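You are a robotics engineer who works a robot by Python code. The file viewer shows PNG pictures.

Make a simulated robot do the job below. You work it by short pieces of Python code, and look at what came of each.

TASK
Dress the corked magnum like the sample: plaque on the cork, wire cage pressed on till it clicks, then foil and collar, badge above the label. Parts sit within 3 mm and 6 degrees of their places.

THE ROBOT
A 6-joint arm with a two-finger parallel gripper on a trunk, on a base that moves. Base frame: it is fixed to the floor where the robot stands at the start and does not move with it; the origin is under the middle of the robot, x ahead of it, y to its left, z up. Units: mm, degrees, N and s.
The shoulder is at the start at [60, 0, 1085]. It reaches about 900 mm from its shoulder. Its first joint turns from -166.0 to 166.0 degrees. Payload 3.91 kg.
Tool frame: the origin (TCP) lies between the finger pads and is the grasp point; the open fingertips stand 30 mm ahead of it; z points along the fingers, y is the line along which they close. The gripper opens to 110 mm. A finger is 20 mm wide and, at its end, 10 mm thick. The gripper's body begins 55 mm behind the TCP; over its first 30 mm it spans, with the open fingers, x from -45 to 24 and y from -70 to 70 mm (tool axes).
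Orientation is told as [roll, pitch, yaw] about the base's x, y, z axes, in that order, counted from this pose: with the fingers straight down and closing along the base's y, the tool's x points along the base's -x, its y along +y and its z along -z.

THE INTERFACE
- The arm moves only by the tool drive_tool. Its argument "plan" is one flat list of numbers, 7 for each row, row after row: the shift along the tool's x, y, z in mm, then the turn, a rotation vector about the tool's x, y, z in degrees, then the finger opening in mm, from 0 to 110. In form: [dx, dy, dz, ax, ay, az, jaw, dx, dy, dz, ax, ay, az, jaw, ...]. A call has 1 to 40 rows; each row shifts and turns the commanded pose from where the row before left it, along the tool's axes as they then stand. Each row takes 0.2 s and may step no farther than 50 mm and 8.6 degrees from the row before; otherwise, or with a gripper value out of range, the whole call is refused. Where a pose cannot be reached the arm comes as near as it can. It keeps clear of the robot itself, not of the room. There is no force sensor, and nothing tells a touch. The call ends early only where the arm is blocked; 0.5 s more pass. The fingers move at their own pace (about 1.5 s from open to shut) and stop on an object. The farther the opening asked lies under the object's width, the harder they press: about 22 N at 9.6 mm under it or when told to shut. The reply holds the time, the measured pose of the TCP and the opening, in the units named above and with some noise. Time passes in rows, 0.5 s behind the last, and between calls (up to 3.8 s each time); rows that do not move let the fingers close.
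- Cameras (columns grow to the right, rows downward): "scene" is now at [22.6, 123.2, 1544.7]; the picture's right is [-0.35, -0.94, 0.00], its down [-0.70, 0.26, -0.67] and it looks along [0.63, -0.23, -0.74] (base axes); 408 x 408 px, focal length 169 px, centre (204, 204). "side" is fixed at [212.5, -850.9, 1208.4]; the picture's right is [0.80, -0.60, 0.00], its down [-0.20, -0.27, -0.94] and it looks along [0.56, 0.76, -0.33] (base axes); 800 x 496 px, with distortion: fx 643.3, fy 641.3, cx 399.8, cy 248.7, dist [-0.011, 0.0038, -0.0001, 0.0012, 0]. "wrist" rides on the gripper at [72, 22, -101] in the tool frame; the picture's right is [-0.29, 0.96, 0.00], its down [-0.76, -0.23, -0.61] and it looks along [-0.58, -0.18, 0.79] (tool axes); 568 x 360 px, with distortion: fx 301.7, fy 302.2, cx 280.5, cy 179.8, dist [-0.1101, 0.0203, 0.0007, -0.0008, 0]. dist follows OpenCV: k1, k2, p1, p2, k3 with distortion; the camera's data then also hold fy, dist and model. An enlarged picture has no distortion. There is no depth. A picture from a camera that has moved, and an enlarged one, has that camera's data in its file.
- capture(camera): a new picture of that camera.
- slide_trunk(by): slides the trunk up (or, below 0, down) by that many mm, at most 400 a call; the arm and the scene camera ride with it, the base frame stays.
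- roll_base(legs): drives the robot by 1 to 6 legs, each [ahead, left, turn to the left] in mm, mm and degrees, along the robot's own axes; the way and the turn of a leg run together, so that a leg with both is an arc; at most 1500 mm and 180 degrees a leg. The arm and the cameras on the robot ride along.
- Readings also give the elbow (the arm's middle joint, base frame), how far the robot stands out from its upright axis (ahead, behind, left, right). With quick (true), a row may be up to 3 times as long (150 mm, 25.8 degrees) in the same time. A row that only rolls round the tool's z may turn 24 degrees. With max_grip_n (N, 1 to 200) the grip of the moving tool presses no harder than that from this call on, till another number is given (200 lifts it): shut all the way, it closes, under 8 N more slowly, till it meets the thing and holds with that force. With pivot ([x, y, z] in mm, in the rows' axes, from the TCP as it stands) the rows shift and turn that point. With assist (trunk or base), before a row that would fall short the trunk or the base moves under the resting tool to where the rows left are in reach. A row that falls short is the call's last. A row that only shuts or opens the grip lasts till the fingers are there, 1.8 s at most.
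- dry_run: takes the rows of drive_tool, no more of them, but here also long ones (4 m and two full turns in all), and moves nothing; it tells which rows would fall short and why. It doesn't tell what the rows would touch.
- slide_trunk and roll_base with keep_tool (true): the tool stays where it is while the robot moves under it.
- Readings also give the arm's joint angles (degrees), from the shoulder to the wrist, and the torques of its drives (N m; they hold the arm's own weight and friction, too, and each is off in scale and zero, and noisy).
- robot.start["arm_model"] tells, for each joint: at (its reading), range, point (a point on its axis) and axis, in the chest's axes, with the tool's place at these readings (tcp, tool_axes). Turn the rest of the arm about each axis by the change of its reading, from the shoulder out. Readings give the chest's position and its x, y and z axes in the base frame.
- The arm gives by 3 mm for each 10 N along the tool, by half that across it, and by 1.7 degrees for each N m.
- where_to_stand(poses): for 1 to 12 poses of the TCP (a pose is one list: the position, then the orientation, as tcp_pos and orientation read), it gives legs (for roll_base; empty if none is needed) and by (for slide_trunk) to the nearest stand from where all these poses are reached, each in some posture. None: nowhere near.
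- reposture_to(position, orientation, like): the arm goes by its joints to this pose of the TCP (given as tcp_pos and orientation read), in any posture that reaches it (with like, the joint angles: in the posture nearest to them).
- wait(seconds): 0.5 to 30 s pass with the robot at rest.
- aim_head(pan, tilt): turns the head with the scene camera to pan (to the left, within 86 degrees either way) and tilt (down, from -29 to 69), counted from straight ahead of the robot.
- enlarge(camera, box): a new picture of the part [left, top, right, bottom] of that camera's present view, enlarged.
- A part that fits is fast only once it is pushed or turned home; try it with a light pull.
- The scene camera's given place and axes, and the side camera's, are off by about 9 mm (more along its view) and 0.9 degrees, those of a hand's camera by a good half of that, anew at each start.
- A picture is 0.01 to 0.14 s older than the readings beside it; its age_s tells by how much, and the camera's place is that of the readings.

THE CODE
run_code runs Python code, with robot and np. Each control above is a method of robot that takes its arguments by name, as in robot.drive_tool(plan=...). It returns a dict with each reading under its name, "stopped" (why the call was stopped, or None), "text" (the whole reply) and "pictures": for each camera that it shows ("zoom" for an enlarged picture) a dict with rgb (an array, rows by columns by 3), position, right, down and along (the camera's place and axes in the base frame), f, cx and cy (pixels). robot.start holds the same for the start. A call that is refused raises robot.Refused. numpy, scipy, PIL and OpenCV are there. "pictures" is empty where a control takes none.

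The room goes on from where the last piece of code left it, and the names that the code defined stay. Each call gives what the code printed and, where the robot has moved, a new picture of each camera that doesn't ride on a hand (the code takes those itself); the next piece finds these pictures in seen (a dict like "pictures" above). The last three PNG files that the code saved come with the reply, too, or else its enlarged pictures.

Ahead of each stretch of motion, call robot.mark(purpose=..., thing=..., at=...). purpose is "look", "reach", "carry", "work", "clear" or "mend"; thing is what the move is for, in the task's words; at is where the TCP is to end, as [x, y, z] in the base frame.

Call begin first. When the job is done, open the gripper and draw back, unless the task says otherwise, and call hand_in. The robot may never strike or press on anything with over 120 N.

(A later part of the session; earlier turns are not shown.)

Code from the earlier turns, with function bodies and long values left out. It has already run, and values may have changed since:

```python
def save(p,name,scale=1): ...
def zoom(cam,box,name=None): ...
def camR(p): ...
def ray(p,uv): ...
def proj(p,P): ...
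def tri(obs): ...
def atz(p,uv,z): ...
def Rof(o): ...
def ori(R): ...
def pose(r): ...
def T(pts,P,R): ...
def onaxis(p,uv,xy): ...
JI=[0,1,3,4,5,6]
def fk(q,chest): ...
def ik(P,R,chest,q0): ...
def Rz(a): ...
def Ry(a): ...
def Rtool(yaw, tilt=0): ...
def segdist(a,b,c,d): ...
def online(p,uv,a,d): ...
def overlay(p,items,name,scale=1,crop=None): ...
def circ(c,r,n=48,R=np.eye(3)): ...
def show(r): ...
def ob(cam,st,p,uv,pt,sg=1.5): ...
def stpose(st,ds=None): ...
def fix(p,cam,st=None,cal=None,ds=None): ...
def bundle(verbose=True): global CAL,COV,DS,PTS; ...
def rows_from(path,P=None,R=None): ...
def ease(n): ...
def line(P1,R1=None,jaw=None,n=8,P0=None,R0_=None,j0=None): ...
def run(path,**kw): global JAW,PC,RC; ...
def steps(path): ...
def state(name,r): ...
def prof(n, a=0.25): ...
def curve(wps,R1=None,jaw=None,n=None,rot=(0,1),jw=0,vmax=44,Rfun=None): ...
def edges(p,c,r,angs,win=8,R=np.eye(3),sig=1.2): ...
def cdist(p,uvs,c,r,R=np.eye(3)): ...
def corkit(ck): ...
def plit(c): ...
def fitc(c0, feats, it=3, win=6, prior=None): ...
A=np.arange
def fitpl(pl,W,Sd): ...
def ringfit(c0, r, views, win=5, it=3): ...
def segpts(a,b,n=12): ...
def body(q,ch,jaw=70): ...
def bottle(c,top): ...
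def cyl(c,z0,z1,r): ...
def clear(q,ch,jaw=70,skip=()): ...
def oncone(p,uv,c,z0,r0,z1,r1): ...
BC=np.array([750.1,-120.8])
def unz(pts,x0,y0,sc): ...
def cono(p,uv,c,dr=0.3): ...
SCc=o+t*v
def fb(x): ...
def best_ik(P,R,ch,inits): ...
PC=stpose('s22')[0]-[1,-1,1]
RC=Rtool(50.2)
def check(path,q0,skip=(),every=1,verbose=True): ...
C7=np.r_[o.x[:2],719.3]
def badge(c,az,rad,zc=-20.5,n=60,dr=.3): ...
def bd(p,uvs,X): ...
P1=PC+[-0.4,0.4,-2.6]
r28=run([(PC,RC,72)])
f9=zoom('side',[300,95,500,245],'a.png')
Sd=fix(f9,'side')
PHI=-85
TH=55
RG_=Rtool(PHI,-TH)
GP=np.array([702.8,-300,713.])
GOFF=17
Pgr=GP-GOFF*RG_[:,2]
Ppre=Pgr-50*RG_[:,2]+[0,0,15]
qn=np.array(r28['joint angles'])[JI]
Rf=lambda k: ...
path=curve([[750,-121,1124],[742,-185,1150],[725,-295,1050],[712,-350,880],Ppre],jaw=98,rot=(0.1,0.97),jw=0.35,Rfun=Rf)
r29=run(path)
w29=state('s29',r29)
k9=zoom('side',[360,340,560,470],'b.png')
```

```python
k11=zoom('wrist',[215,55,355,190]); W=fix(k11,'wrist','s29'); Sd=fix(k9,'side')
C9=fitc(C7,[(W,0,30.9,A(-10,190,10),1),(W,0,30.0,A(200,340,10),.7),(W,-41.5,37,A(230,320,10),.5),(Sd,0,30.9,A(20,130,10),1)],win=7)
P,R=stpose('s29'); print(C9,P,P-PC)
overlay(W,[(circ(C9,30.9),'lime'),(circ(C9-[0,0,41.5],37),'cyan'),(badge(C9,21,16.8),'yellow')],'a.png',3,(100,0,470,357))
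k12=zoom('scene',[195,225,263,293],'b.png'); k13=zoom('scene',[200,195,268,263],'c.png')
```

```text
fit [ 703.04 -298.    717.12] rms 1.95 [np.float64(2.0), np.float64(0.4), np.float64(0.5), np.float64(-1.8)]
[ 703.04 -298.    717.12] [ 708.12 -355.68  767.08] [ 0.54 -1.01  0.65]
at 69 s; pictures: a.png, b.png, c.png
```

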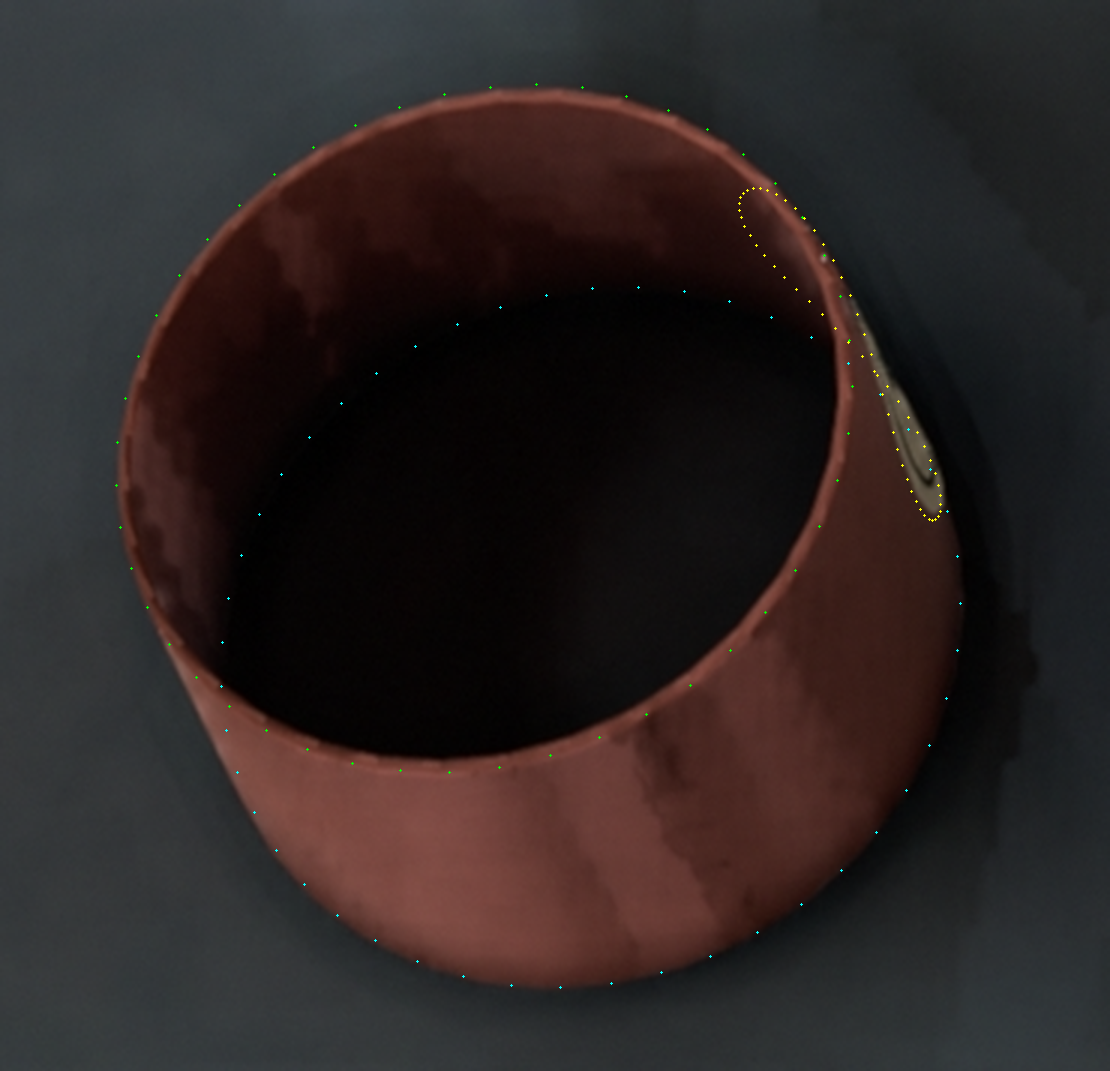

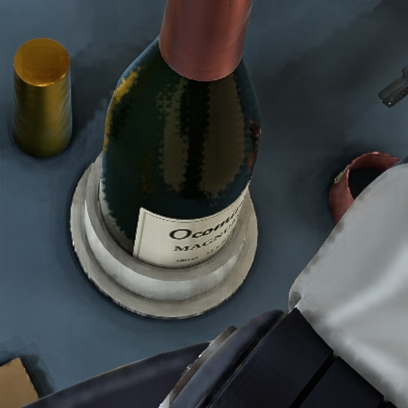

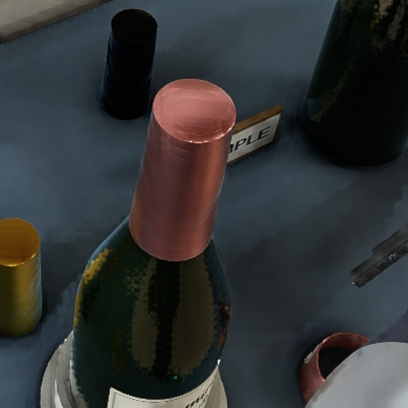

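```python
GP=np.array([703.1,-298.8,712.5]); Pgr=GP-GOFF*RG_[:,2]-[0.5,-1.0,0.6]
path=line(Pgr,None,82,n=5)+[(Pgr,RC,82),(Pgr,RC,0)]
robot.mark(purpose='reach',thing='collar',at=Pgr.round(1).tolist())
r30=run(path,max_grip_n=9); w30=state('s30',r30)
k9=zoom('side',[360,360,560,485],'b.png'); k11=zoom('wrist',[170,60,390,240],'a.png')
W=fix(k11,'wrist','s30'); P,R=stpose('s30')
C30=fitc([703.1,-298.8,718.5],[(W,0,30.9,A(-10,190,10),1),(W,0,30.0,A(220,320,10),.7),(fix(k9,'side'),0,30.9,A(40,130,10),1)],win=7); print('collar top in tool',R.T@(C30-P))
overlay(W,[(circ(C30,30.9),'lime'),(circ(C30-[0,0,41.5],37),'cyan'),(badge(C30,21,16.8),'yellow')],'c.png',2)
```

```text
{'t': 71.9, 'stopped': None, 'tcp_pos': [701.9, -315.5, 723.6], 'orientation': [-0.4, 55.3, -85.5], 'width': 66.2, 'joint angles': [62.9, 86.0, 0.0, 61.5, 17.9, 85.8, 11.9], 'joint torques': [1.29, -22.73, 0.17, -2.92, 0.45, 1.1, 0.0], 'robot x, y, heading': [421.8, -18.7, -0.3], 'chest position': [424.3, -22.5, 1084.8]}
cmd [ 703.81 -311.67  721.65] [  0.  55. -85.] meas-cmd [-1.91 -3.83  1.95] [ 0.28  0.25 -0.17]
cam-derived [ 703.37 -315.91  722.57] [ -0.31  55.01 -85.35]
fit [ 700.74 -297.96  717.65] rms 1.97 [np.float64(1.2), np.float64(0.4), np.float64(-1.9)]
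collar top in tool [ 5.73 -0.36 17.75]
at 72 s; pictures: scene, side, b.png, a.png, c.png
```

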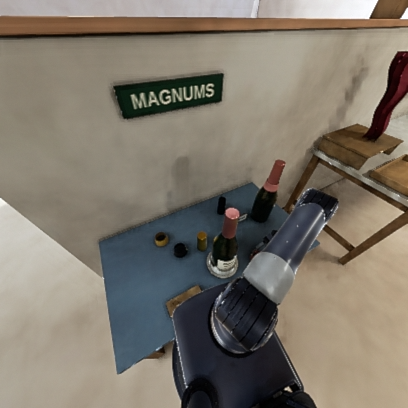

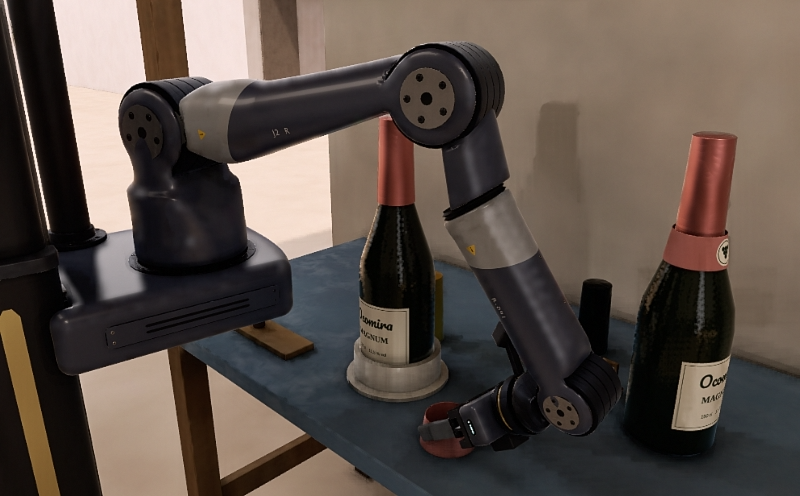

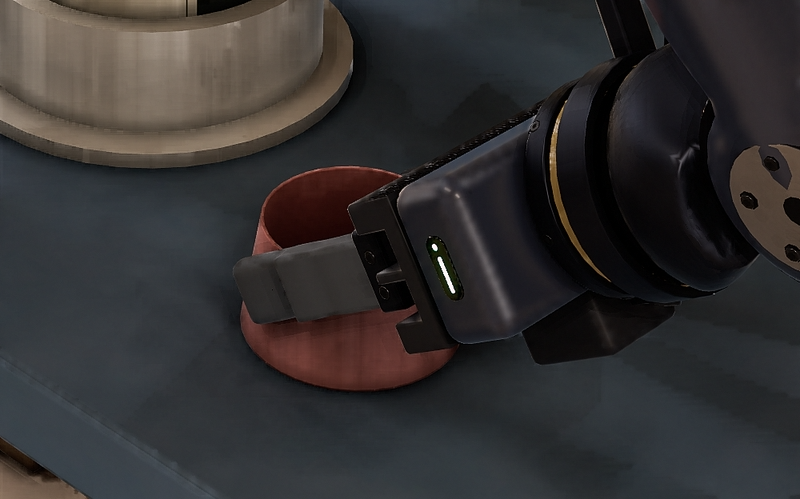

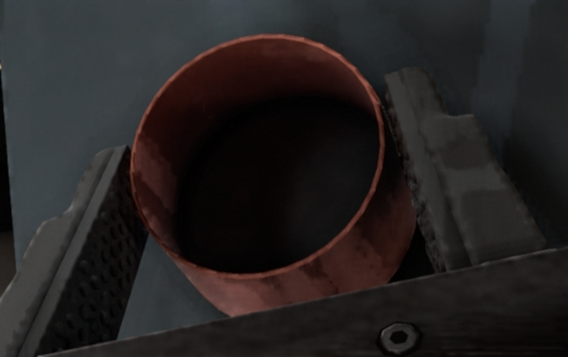

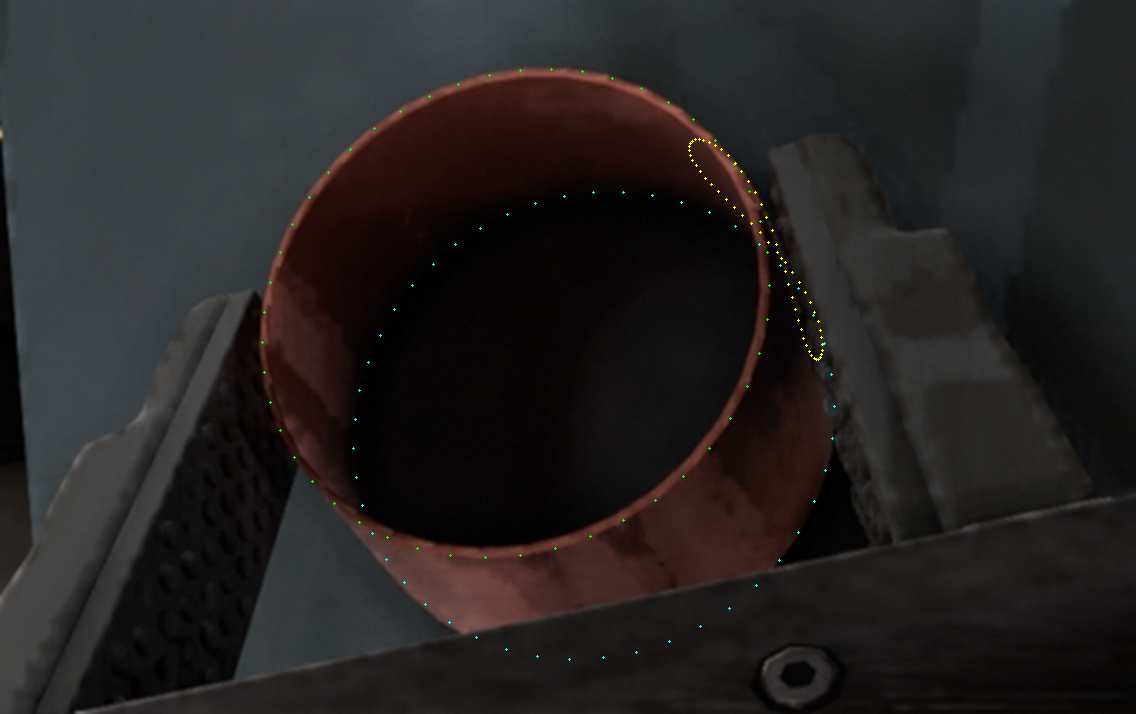

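```python
CT=np.array([5.7,-0.4,17.8]); AXT=RC.T@np.array([0,0,1.])   # collar top centre and its up axis, in the tool frame
body0=body
def body(q,ch,jaw=70):
    S=body0(q,ch,jaw); P,R,_=fk(q,ch)
    if HELD:
        Rc=RG_.T; S['collar']=(np.vstack([circ(CT,31,16,Rc),circ(CT-41.5*AXT,37,16,Rc)])@R.T+P,0)
    return S
HELD=True
DYAW=167.2; RP=Rz(DYAW)@RC; Ph=np.r_[BC,1139]-RP@CT+[0,1,0]; print(Ph)
qn=np.array(r30['joint angles'])[JI]
Rf=lambda k:Rtool(PHI+DYAW*k,-(TH-33*np.sin(np.pi*k)**1.0))
path=curve([[703,-313,770],[705,-310,950],[718,-265,1120],[740,-170,1175],Ph],rot=(0.03,0.97),Rfun=Rf); print(steps(path))
qe=check(path,qn)
print(robot.dry_run(plan=[float(x) for x in rows_from(path).ravel()])['text'])
```

```text
[ 752.13 -102.06 1144.54]
(33, np.float64(22.2), np.float64(8.2))
([704.0, -312.0, 724.0], [63.0, 86.0, 62.0, 18.0, 85.0, 12.0], np.float64(0.0), (-1, 'collar/table'))
([704.0, -312.0, 730.0], [63.0, 85.0, 63.0, 18.0, 86.0, 12.0], np.float64(0.0), (5, 'collar/table'))
([703.0, -312.0, 740.0], [63.0, 83.0, 64.0, 18.0, 86.0, 12.0], np.float64(0.0), (15, 'collar/table'))
([703.0, -313.0, 754.0], [62.0, 81.0, 66.0, 17.0, 85.0, 11.0], np.float64(0.0), (27, 'collar/table'))
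([703.0, -313.0, 771.0], [61.0, 78.0, 68.0, 15.0, 85.0, 10.0], np.float64(0.0), (42, 'collar/table'))
([703.0, -313.0, 790.0], [59.0, 74.0, 71.0, 12.0, 84.0, 9.0], np.float64(0.0), (59, 'collar/table'))
([703.0, -313.0, 811.0], [58.0, 70.0, 74.0, 9.0, 82.0, 8.0], np.float64(0.0), (78, 'collar/table'))
([703.0, -313.0, 833.0], [56.0, 65.0, 77.0, 6.0, 81.0, 6.0], np.float64(0.0), (93, 'wrist/sample'))
([703.0, -312.0, 855.0], [54.0, 61.0, 80.0, 3.0, 79.0, 3.0], np.float64(0.0), (94, 'fingers/bottle'))
([704.0, -312.0, 877.0], [52.0, 56.0, 83.0, -0.0, 77.0, -0.0], np.float64(0.0), (93, 'fingers/bottle'))
([704.0, -311.0, 899.0], [51.0, 51.0, 85.0, -3.0, 76.0, -4.0], np.float64(0.0), (95, 'fingers/bottle'))
([704.0, -311.0, 921.0], [49.0, 47.0, 88.0, -6.0, 74.0, -9.0], np.float64(0.0), (100, 'fingers/bottle'))
([705.0, -310.0, 943.0], [48.0, 42.0, 90.0, -8.0, 73.0, -14.0], np.float64(0.0), (103, 'palm/bottle'))
([705.0, -309.0, 965.0], [46.0, 38.0, 92.0, -10.0, 73.0, -20.0], np.float64(0.0), (98, 'palm/bottle'))
([706.0, -307.0, 987.0], [45.0, 34.0, 93.0, -12.0, 73.0, -26.0], np.float64(0.0), (94, 'palm/bottle'))
([707.0, -303.0, 1009.0], [44.0, 30.0, 94.0, -14.0, 74.0, -32.0], np.float64(0.0), (89, 'palm/bottle'))
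([709.0, -299.0, 1031.0], [42.0, 27.0, 95.0, -16.0, 75.0, -38.0], np.float64(0.0), (79, 'palm/bottle'))
([710.0, -293.0, 1052.0], [40.0, 24.0, 95.0, -18.0, 77.0, -44.0], np.float64(0.0), (65, 'palm/bottle'))
([712.0, -287.0, 1073.0], [37.0, 21.0, 95.0, -21.0, 78.0, -50.0], np.float64(0.0), (57, 'palm/bottle'))
([714.0, -279.0, 1094.0], [34.0, 18.0, 96.0, -24.0, 80.0, -55.0], np.float64(0.0), (58, 'palm/bottle'))
([717.0, -269.0, 1114.0], [31.0, 15.0, 96.0, -27.0, 82.0, -59.0], np.float64(0.0), (65, 'palm/bottle'))
([720.0, -256.0, 1131.0], [26.0, 13.0, 97.0, -30.0, 84.0, -62.0], np.float64(0.0), (75, 'palm/bottle'))
([724.0, -240.0, 1146.0], [21.0, 10.0, 99.0, -34.0, 85.0, -64.0], np.float64(0.0), (68, 'collar/bottle'))
([729.0, -222.0, 1158.0], [16.0, 8.0, 100.0, -37.0, 87.0, -65.0], np.float64(0.0), (60, 'collar/bottle'))
([733.0, -202.0, 1168.0], [10.0, 6.0, 102.0, -41.0, 88.0, -65.0], np.float64(0.0), (54, 'collar/bottle'))
([738.0, -182.0, 1174.0], [4.0, 5.0, 103.0, -43.0, 89.0, -65.0], np.float64(0.0), (51, 'collar/bottle'))
([742.0, -161.0, 1174.0], [-2.0, 5.0, 105.0, -46.0, 90.0, -63.0], np.float64(0.0), (49, 'collar/bottle'))
([745.0, -143.0, 1170.0], [-7.0, 5.0, 107.0, -48.0, 91.0, -61.0], np.float64(0.0), (43, 'collar/bottle'))
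([748.0, -128.0, 1163.0], [-11.0, 6.0, 109.0, -49.0, 91.0, -58.0], np.float64(0.0), (36, 'collar/bottle'))
([750.0, -117.0, 1156.0], [-14.0, 7.0, 110.0, -50.0, 91.0, -56.0], np.float64(0.0), (29, 'collar/bottle'))
([751.0, -109.0, 1150.0], [-16.0, 8.0, 110.0, -49.0, 91.0, -55.0], np.float64(0.0), (24, 'collar/bottle'))
([752.0, -104.0, 1146.0], [-16.0, 8.0, 110.0, -49.0, 91.0, -53.0], np.float64(0.0), (22, 'collar/bottle'))
([752.0, -102.0, 1145.0], [-17.0, 9.0, 110.0, -48.0, 91.0, -53.0], np.float64(0.0), (21, 'collar/bottle'))
every row is in reach
at 72 s; pictures: scene, side
```

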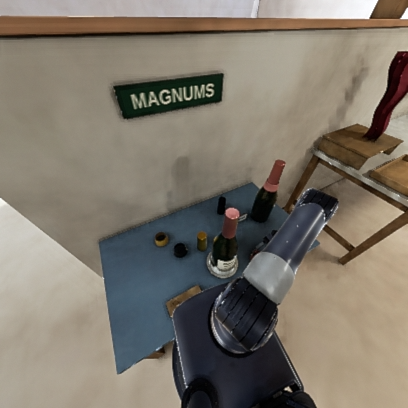

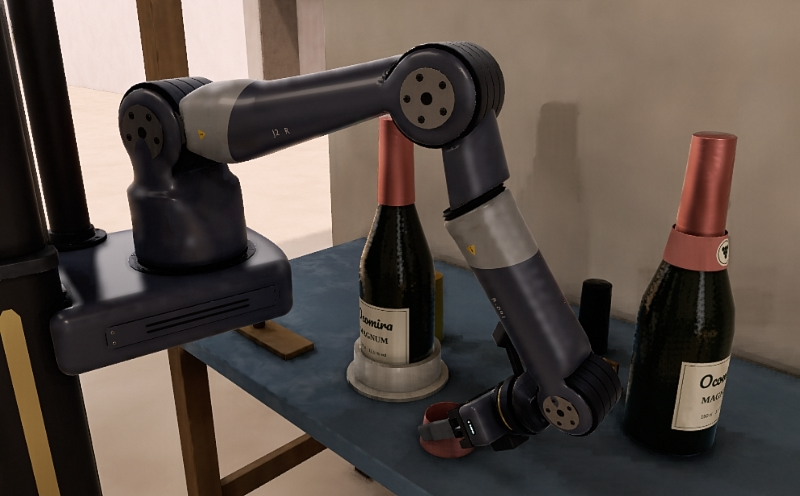

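```python
robot.mark(purpose='carry',thing='collar',at=Ph.round(1).tolist())
r31=run(path); w31=state('s31',r31)
k9=zoom('side',[330,55,463,137],'b.png'); k11=zoom('wrist',[170,40,390,240],'a.png'); k12=zoom('scene',[200,175,268,243],'c.png')
```

```text
{'t': 79.6, 'stopped': None, 'tcp_pos': [751.0, -103.6, 1145.6], 'orientation': [0.0, 55.1, 81.9], 'width': 66.1, 'joint angles': [-16.4, 8.2, 0.0, 110.1, -48.4, 91.3, -53.5], 'joint torques': [1.26, -7.77, -0.1, -6.1, -0.65, 0.7, 0.04], 'robot x, y, heading': [421.8, -18.7, -0.3], 'chest position': [423.0, -21.6, 1085.2]}
cmd [ 752.13 -102.06 1144.54] [ 0.  55.  82.2] meas-cmd [-1.13 -1.54  1.06] [-0.1   0.01 -0.3 ]
cam-derived [ 753.11 -102.47 1146.16] [ 0.09 54.99 82.08]
at 80 s; pictures: scene, side, b.png, a.png, c.png
```

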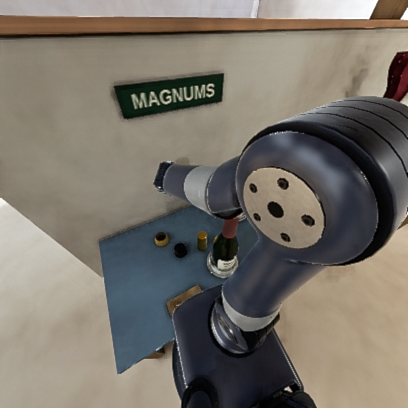

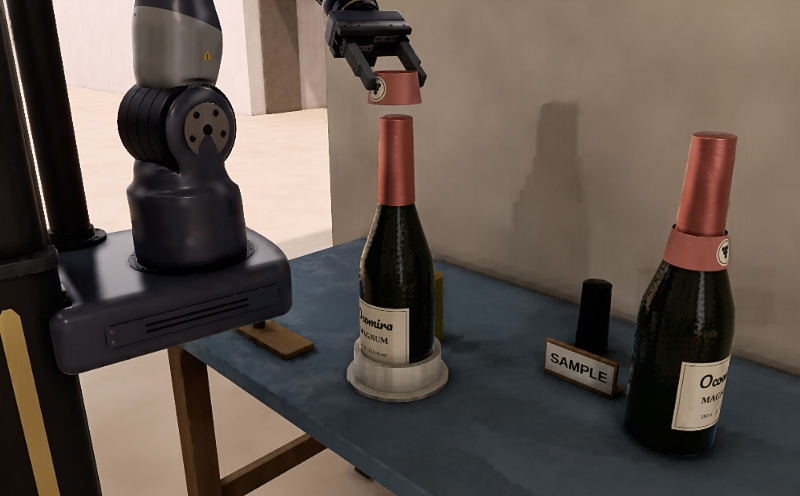

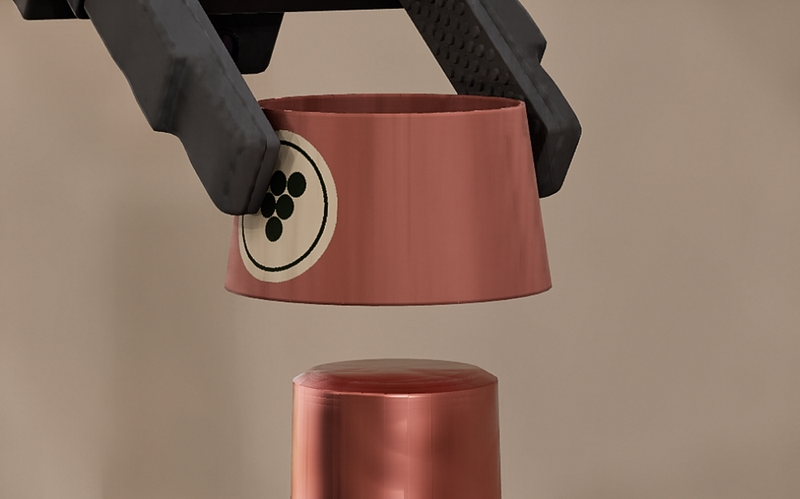

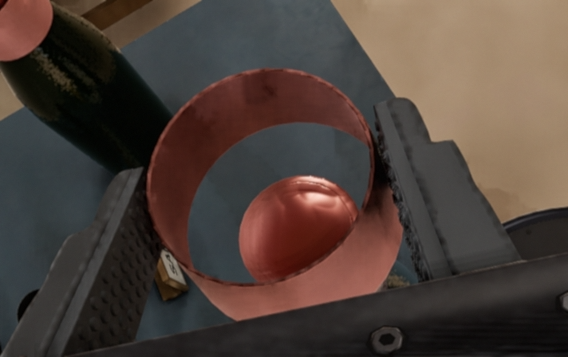

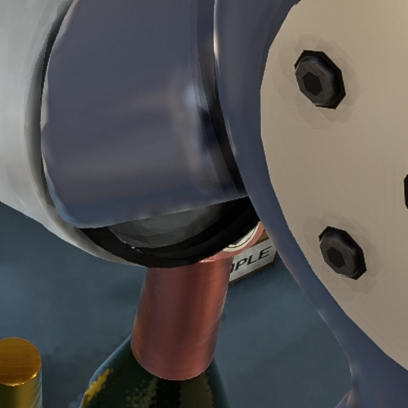

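```python
W=fix(k11,'wrist','s31'); Sd=fix(k9,'side'); P,R=stpose('s31')
ct_=fitc(P+R@CT,[(W,0,30.9,A(170,370,10),1),(W,0,30.1,A(30,150,10),.7),(Sd,0,30.9,A(-10,110,10),1),(Sd,-6,31.8,[323]*4,1)],win=7)
cb_=fitc(ct_-[0,0,41.8],[(W,0,36.3,A(200,330,10),1),(Sd,0,37.1,A(160,310,10),1),(Sd,4,36.5,[143]*4+[323]*4,1)],win=8)
fo=fitc(np.r_[BC,1082],[(W,0,23.1,A(220,380,10),1),(Sd,0,23.1,A(170,300,10),1),(Sd,-10,23.5,[143]*4+[323]*4,1)],win=7)
print('collar top',ct_,'bottom',cb_,'foil',fo,'lean',np.degrees((ct_-cb_)[:2]/41.8))
cm=np.r_[(ct_[:2]+cb_[:2])/2,ct_[2]]
print('badge: right edge',cono(Sd,(338,203),cm),'tip grape',cono(Sd,(274,229),cm),'top mid grape',cono(Sd,(278,183),cm),'bottom',cono(Sd,(272,281),cm))
overlay(W,[(circ(ct_,30.9),'lime'),(circ(cb_,36.3),'cyan'),(circ(fo,23.1),'yellow')],'a.png',3,(120,40,440,330))
overlay(Sd,[(circ(ct_,30.9),'lime'),(circ(cb_,37.1),'cyan'),(circ(fo,23.1),'yellow'),(badge(cm,188.2,17),'blue')],'b.png',2.5,(200,70,600,430))
```

```text
fit [ 750.3  -121.46 1139.42] rms 2.25 [np.float64(-1.0), np.float64(-3.3), np.float64(0.8), np.float64(-0.9)]
fit [ 750.48 -121.91 1099.59] rms 2.36 [np.float64(0.1), np.float64(-0.9), np.float64(-0.1)]
fit [ 748.96 -121.42 1082.09] rms 1.82 [np.float64(-1.9), np.float64(-0.5), np.float64(0.1)]
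collar top [ 750.3  -121.46 1139.42] bottom [ 750.48 -121.91 1099.59] foil [ 748.96 -121.42 1082.09] lean [-0.25  0.63]
badge: right edge (209.0, 1124.2) tip grape (178.6, 1117.7) top mid grape (178.2, 1127.4) bottom (180.6, 1106.6)
at 80 s; pictures: a.png, b.png
```

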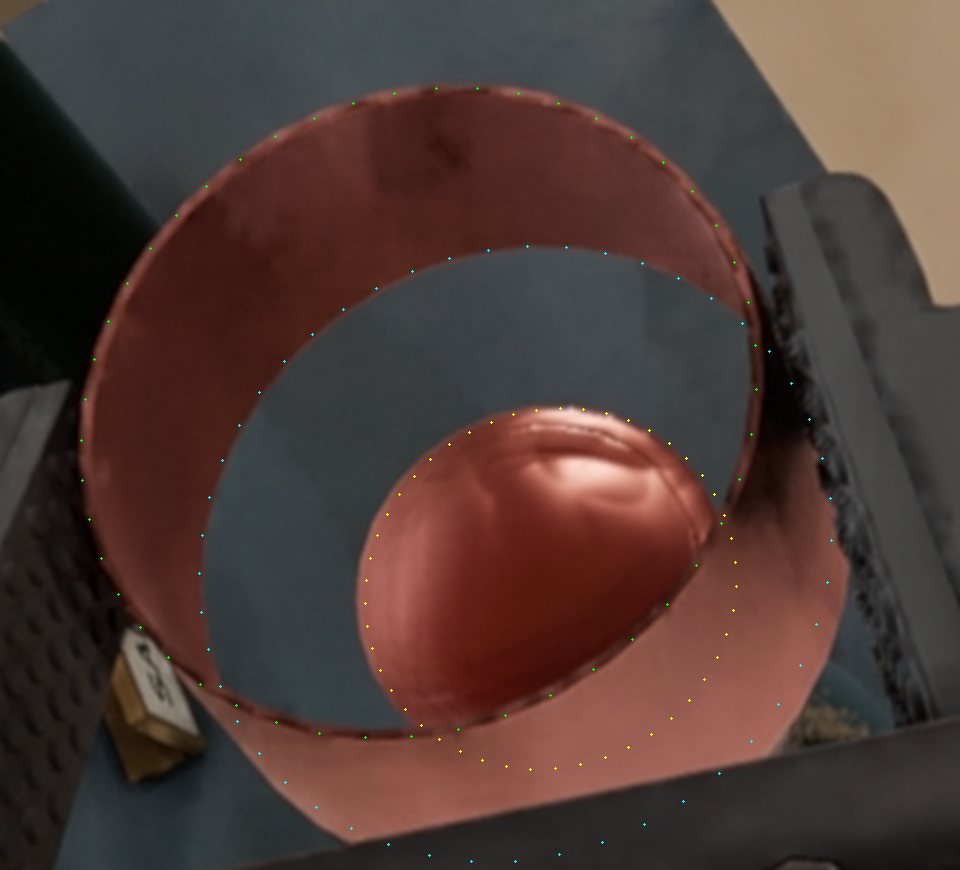

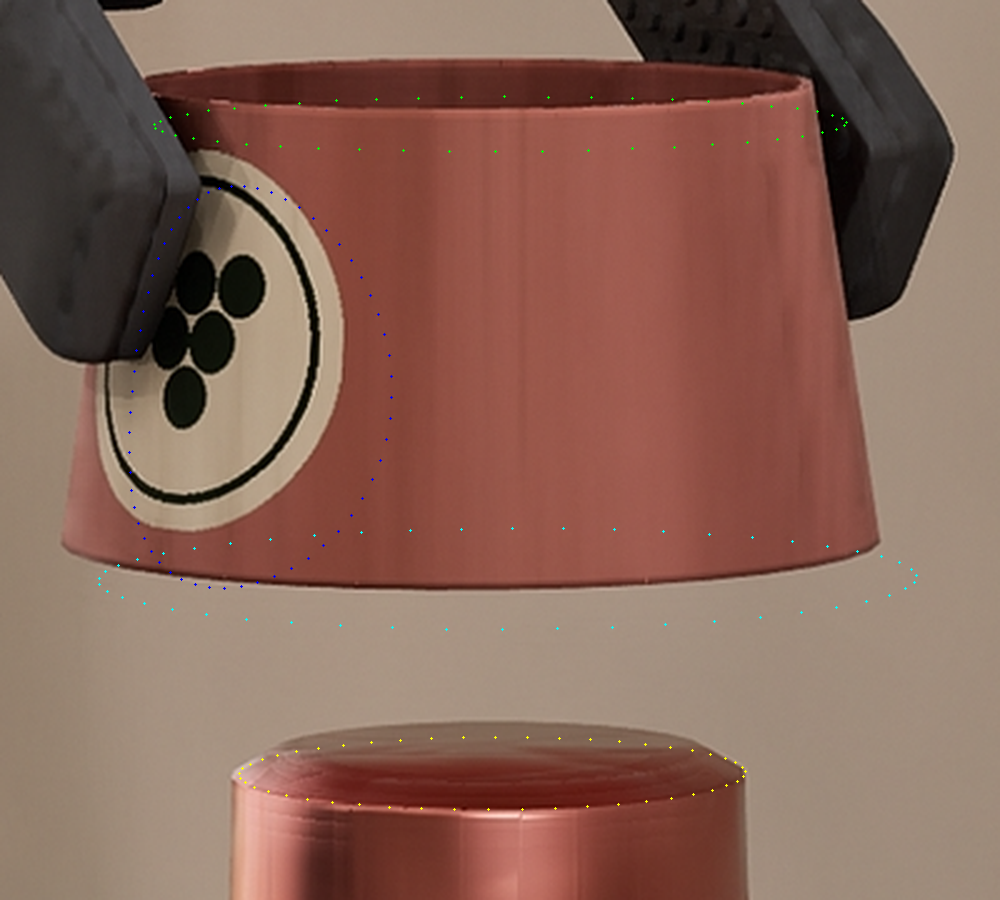

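```python
ct0,e=tri([(W,proj(W,ct_)[0]),(Sd,(391,104))]); cb0,e2=tri([(W,proj(W,cb_)[0]),(Sd,(388.5,288.5))]); fo0,e3=tri([(W,proj(W,fo)[0]+[-2,0]),(Sd,(396,381))]); print(ct0,e,cb0,e2,fo0,e3)
ct_=fitc(ct0,[(W,0,30.9,A(170,370,10),1),(W,0,30.1,A(30,150,10),.7),(Sd,0,30.9,A(-10,110,10),1),(Sd,-6,31.8,[323]*4,1)],win=4.5)
cb_=fitc(cb0,[(W,0,36.3,A(200,330,10),1),(Sd,0,37.1,A(160,310,10),1),(Sd,4,36.5,[143]*4+[323]*4,1)],win=4.5)
fo=fitc(fo0,[(W,0,23.3,A(220,380,10),1),(Sd,0,23.3,A(170,300,10),1),(Sd,-10,23.6,[143]*4+[323]*4,1)],win=4.5)
print('collar top',ct_,'bottom',cb_,'foil',fo,'lean',np.degrees((ct_-cb_)[:2]/41.8))
cm=np.r_[(ct_[:2]+cb_[:2])/2,ct_[2]]
print('badge: right edge',cono(Sd,(338,203),cm),'tip grape',cono(Sd,(274,229),cb_+[0,0,42]),'top mid grape',cono(Sd,(278,183),cm),'bottom',cono(Sd,(272,281),cb_+[0,0,42]))
overlay(W,[(circ(ct_,30.9),'lime'),(circ(cb_,36.3),'cyan'),(circ(fo,23.3),'yellow')],'a.png',3,(120,40,440,330))
overlay(Sd,[(circ(ct_,30.9),'lime'),(circ(cb_,37.1),'cyan'),(circ(fo,23.3),'yellow'),(badge(cm,188.2,17),'blue')],'b.png',2.5,(200,70,600,430))
```

```text
[ 749.61 -119.45 1142.74] [0.2, 0.2] [ 749.24 -119.93 1102.58] [1.1, 1.1] [ 749.29 -121.51 1081.77] [0.5, 0.5]
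fit [ 749.69 -119.17 1142.78] rms 0.97 [np.float64(0.8), np.float64(0.7), np.float64(0.1), np.float64(1.4)]
fit [ 748.6  -119.05 1102.85] rms 1.16 [np.float64(-0.6), np.float64(-0.1), np.float64(0.1)]
fit [ 749.13 -121.25 1082.1 ] rms 1.62 [np.float64(-1.5), np.float64(-0.5), np.float64(0.5)]
collar top [ 749.69 -119.17 1142.78] bottom [ 748.6  -119.05 1102.85] foil [ 749.13 -121.25 1082.1 ] lean [ 1.5  -0.17]
badge: right edge (214.0, 1124.2) tip grape (188.1, 1118.1) top mid grape (186.3, 1127.7) bottom (189.3, 1107.1)
at 80 s; pictures: a.png, b.png
```

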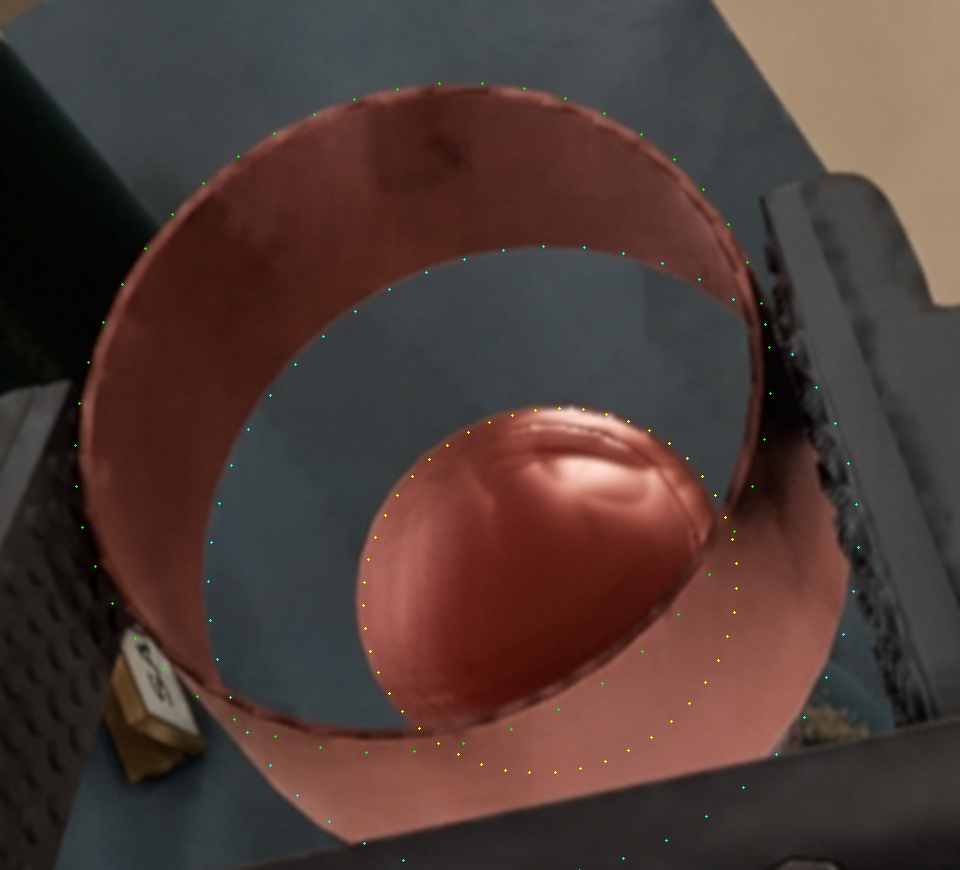

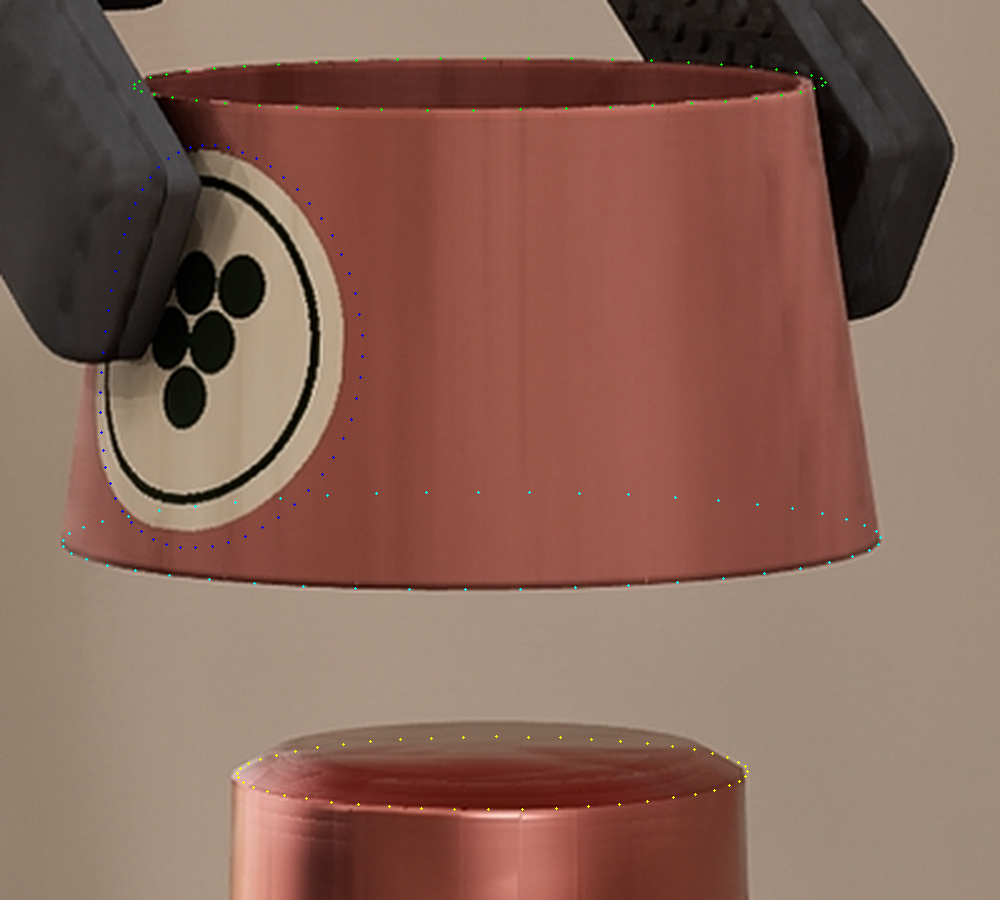

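```python
sh=fix(zoom('side',[330,175,463,257]),'side'); im=sh['rgb'].astype(float).sum(2)
prof_=[]
for v in range(200,480,20):
    row=im[v]; u=np.where(row[400:]>170)[0]; u=400+u[u>60][0]; prof_.append(onaxis(sh,(u-.5,v),BC))
print(prof_)
P,R=stpose('s31'); CT=R.T@(np.array([749.2,-119.3,1142.8])-P); print(CT)
R1=Rz(0.9)@RC; c0=PC+RC@CT; d=np.array([0.7,-1.7,0])
zs=[3,10,22,40,62,85,107,126,140,148,151]
path=[(c0+d*min(1,(i+1)/3)+[0,0,-z]-R1@CT,R1,0) for i,z in enumerate(zs)]
qn=np.array(r31['joint angles'])[JI]; HELD=False; check(path[-1:]+[(path[-1][0]-[0,0,22],R1,70)],qn,skip=[('fingers','bottle')])
robot.mark(purpose='carry',thing='collar',at=(path[-1][0]-[0,0,21]).round(1).tolist())
r32=run(path); w32=state('s32',r32)
k9=zoom('side',[330,160,463,242],'b.png'); k11=zoom('wrist',[170,40,390,240],'a.png'); k12=zoom('side',[280,60,520,260],'c.png')
```

```text
[(26.8, 952.8), (28.2, 947.8), (29.7, 942.8), (31.2, 937.8), (32.9, 932.8), (34.3, 927.8), (35.8, 922.8), (37.6, 917.7), (39.1, 912.7), (40.8, 907.6), (42.5, 902.5), (44.3, 897.4), (45.8, 892.3), (47.3, 887.1)]
[ 6.93  0.55 15.29]
([753.0, -104.0, 994.0], [-17.0, 30.0, 119.0, -53.0, 71.0, -30.0], np.float64(0.0), (22, 'palm/bottle'))
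([753.0, -104.0, 972.0], [-17.0, 34.0, 119.0, -54.0, 68.0, -26.0], np.float64(0.0), (22, 'palm/bottle'))
{'t': 82.2, 'stopped': None, 'tcp_pos': [752.0, -104.7, 994.6], 'orientation': [0.0, 55.1, 83.0], 'width': 66.2, 'joint angles': [-16.2, 29.8, 0.0, 119.5, -53.0, 70.8, -29.8], 'joint torques': [1.71, -11.56, 0.01, -3.26, -0.3, 0.9, 0.04], 'robot x, y, heading': [421.8, -18.7, -0.3], 'chest position': [423.3, -21.5, 1085.2]}
cmd [ 752.57 -103.72  993.54] [ 0.  55.  83.1] meas-cmd [-0.57 -0.98  1.06] [-0.1   0.01 -0.1 ]
cam-derived [ 753.31 -104.66  992.99] [ 0.04 54.87 82.96]
at 82 s; pictures: scene, side, b.png, a.png, c.png
```

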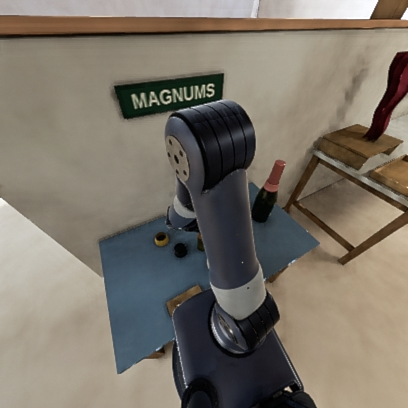

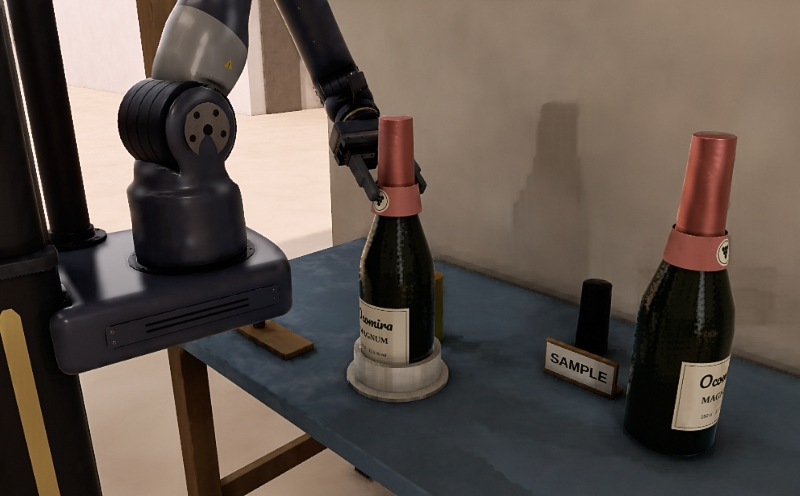

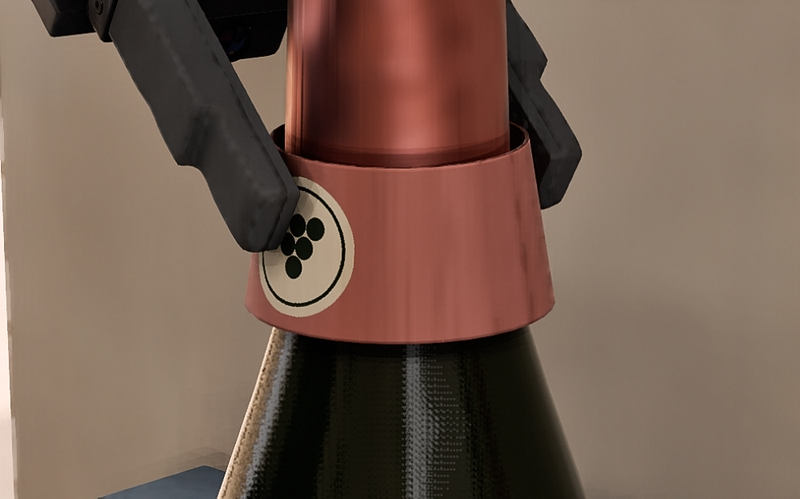

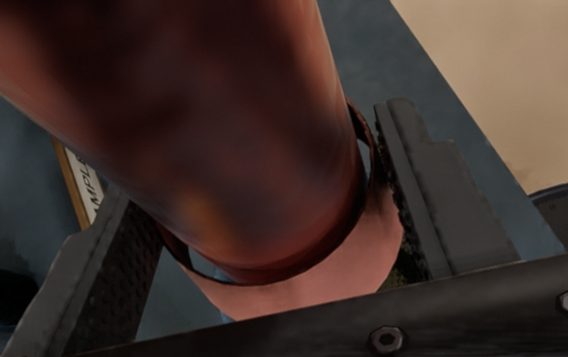

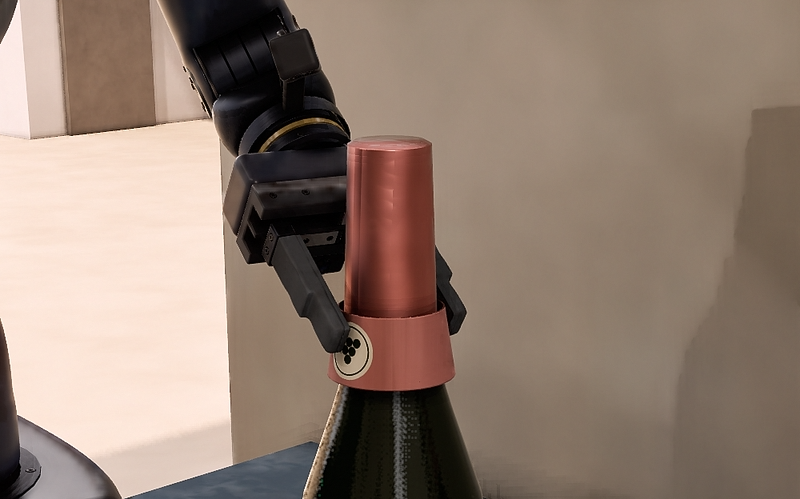

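```python
Sd=fix(k9,'side'); Z=fix(zoom('side',[640,205,773,287],'a.png'),'side')
cbn=fitc(np.r_[BC,951.5],[(Sd,0,37.1,A(160,310,10),1),(Sd,4,36.5,[143]*4+[323]*4,1)],win=5,it=1) if False else None
print('ours',[onaxis(Sd,uv,BC) for uv in ((246,304),(555,302),(529,136),(272,138))])
print('badge',[oncone(Sd,uv,BC,991.5,30.3,951.5,37.3) for uv in ((355,250),(293,267),(298,224))])
overlay(Z,[(circ(SCc,30),'lime'),(circ(SCc-[0,0,40],37),'cyan')],'b.png',2)
```

```text
ours [(-37.3, 950.0), (36.7, 950.0), (30.3, 990.6), (-30.4, 990.5)]
badge [(214.9, 971.6), (186.9, 965.4), (187.0, 975.4)]
at 82 s; pictures: a.png, b.png
```

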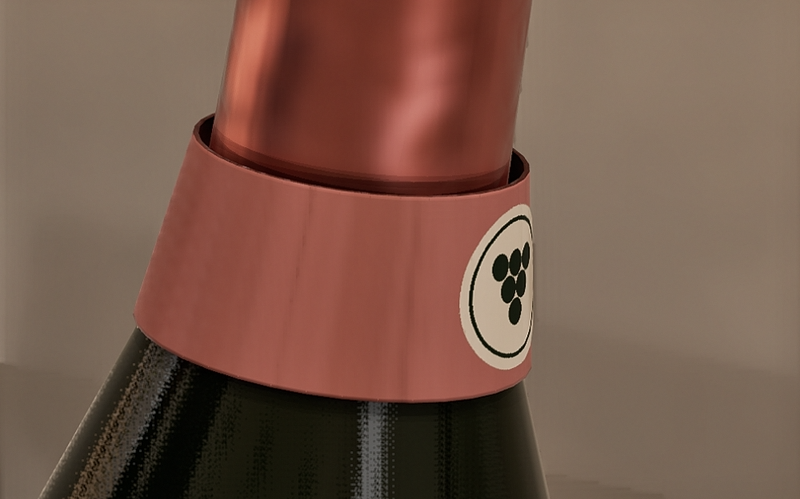

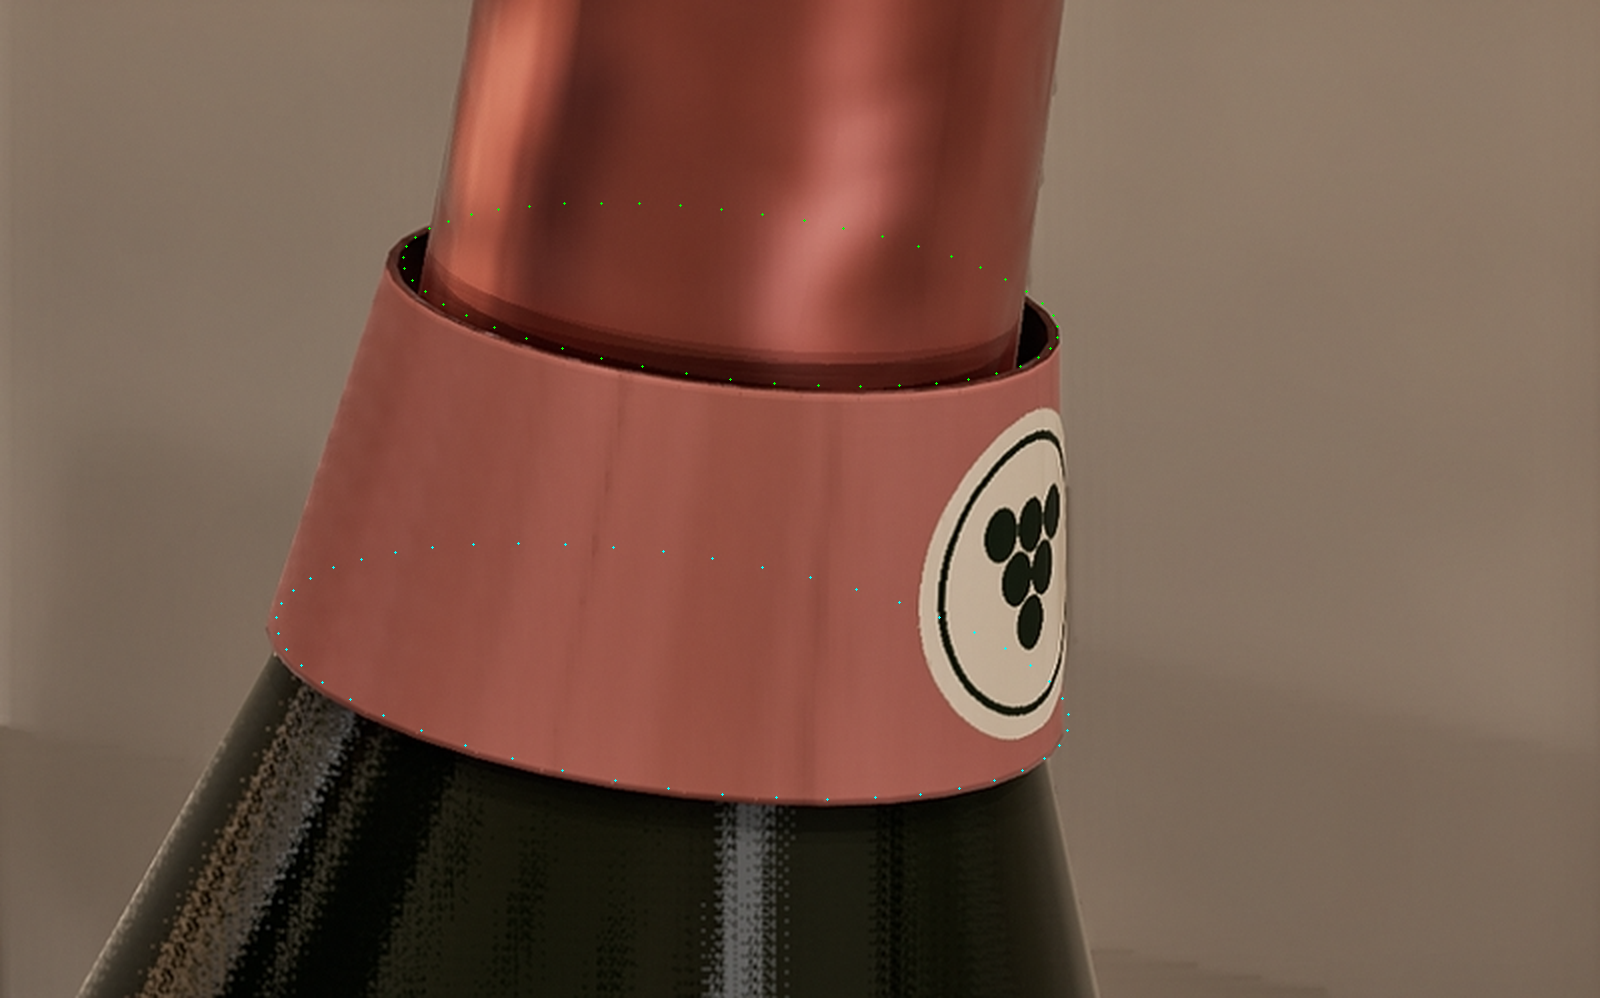

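```python
R1=Rz(0.6)@RC; c0=PC+RC@CT
path=[(c0+[0.1,-0.1,-z]-R1@CT,R1,0) for z in (2,7,13,18,21,22.5)]
robot.mark(purpose='carry',thing='collar',at=path[-1][0].round(1).tolist())
r33=run(path); w33=state('s33',r33)
k9=zoom('side',[330,170,463,252],'b.png'); k11=zoom('wrist',[170,40,390,240],'a.png')
```

```text
{'t': 83.6, 'stopped': None, 'tcp_pos': [751.2, -104.4, 972.9], 'orientation': [-0.5, 55.2, 83.1], 'width': 66.1, 'joint angles': [-16.4, 33.6, 0.0, 120.1, -54.9, 68.0, -25.9], 'joint torques': [1.03, -11.69, 0.13, -1.78, 0.24, 1.12, 0.0], 'robot x, y, heading': [421.8, -18.7, -0.3], 'chest position': [423.4, -21.4, 1085.3]}
cmd [ 752.5  -103.79  971.04] [-0.  55.  83.7] meas-cmd [-1.3  -0.61  1.86] [-0.23 -0.26 -0.19]
cam-derived [ 752.35 -103.75  972.6 ] [-0.41 55.02 83.18]
at 84 s; pictures: scene, side, b.png, a.png
```

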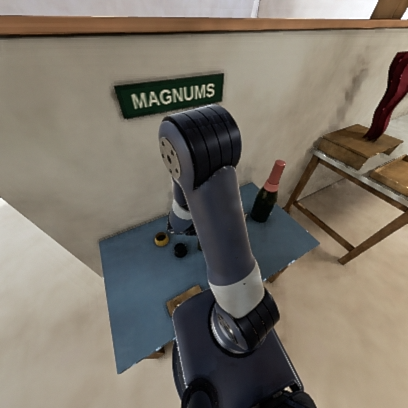

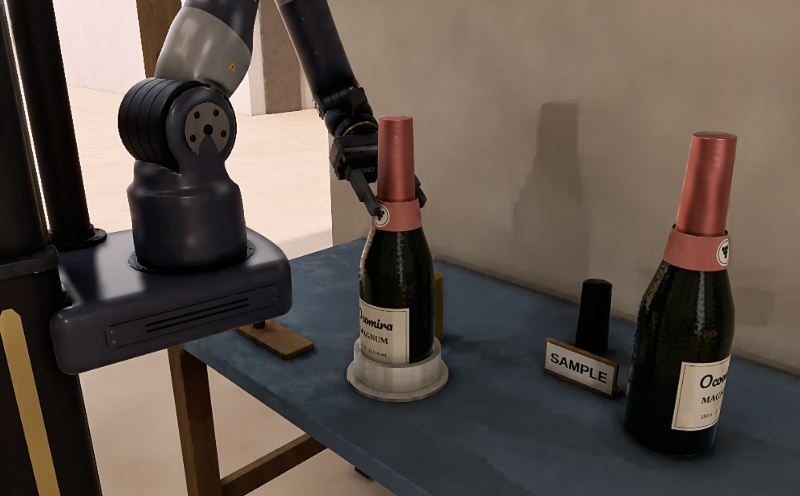

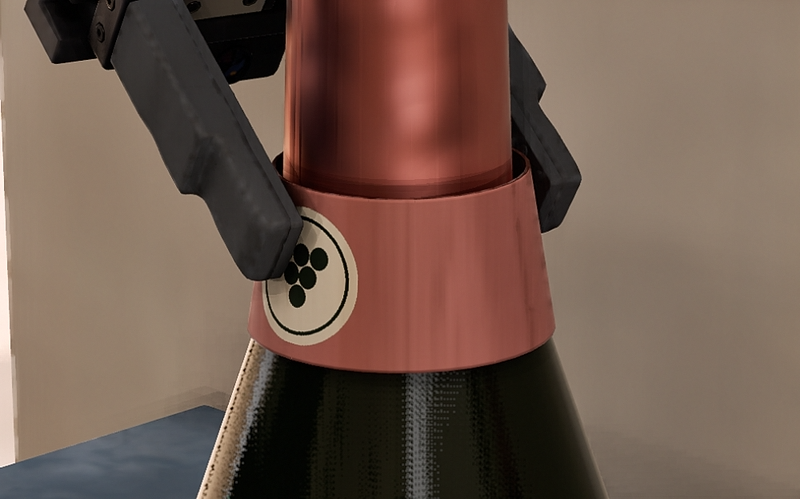

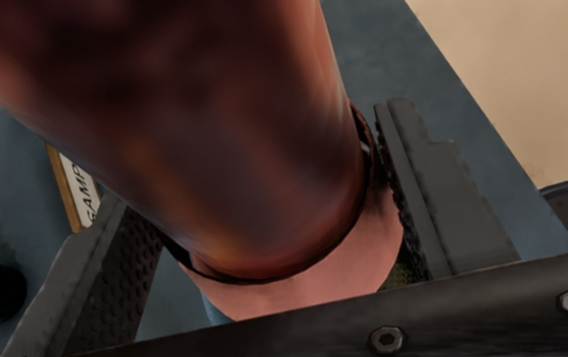

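```python
robot.mark(purpose='clear',thing='collar',at=PC.round(1).tolist())
r34=run([(PC,RC,94)])
k9=zoom('side',[330,170,463,252],'b.png'); Sd=fix(k9,'side')
overlay(Sd,[(circ(np.r_[BC,969],30.3),'lime'),(circ(np.r_[BC,929],37),'cyan'),(badge(np.r_[BC,969],188.2,16.2,-19.7,dr=-.5),'blue')],'a.png',3,(220,120,590,400))
```

```text
{'t': 84.4, 'stopped': None, 'tcp_pos': [751.1, -105.3, 972.5], 'orientation': [0.4, 55.0, 83.9], 'width': 93.7, 'joint angles': [-16.3, 33.6, 0.0, 120.1, -54.6, 68.1, -26.5], 'joint torques': [1.52, -12.06, -0.19, -3.2, -0.14, 1.06, -0.04], 'robot x, y, heading': [421.8, -18.7, -0.3], 'chest position': [423.3, -21.5, 1085.2]}
cmd [ 752.5  -103.79  971.04] [-0.  55.  83.7] meas-cmd [-1.4  -1.51  1.46] [ 0.02  0.23 -0.13]
at 84 s; pictures: scene, side, b.png, a.png
```

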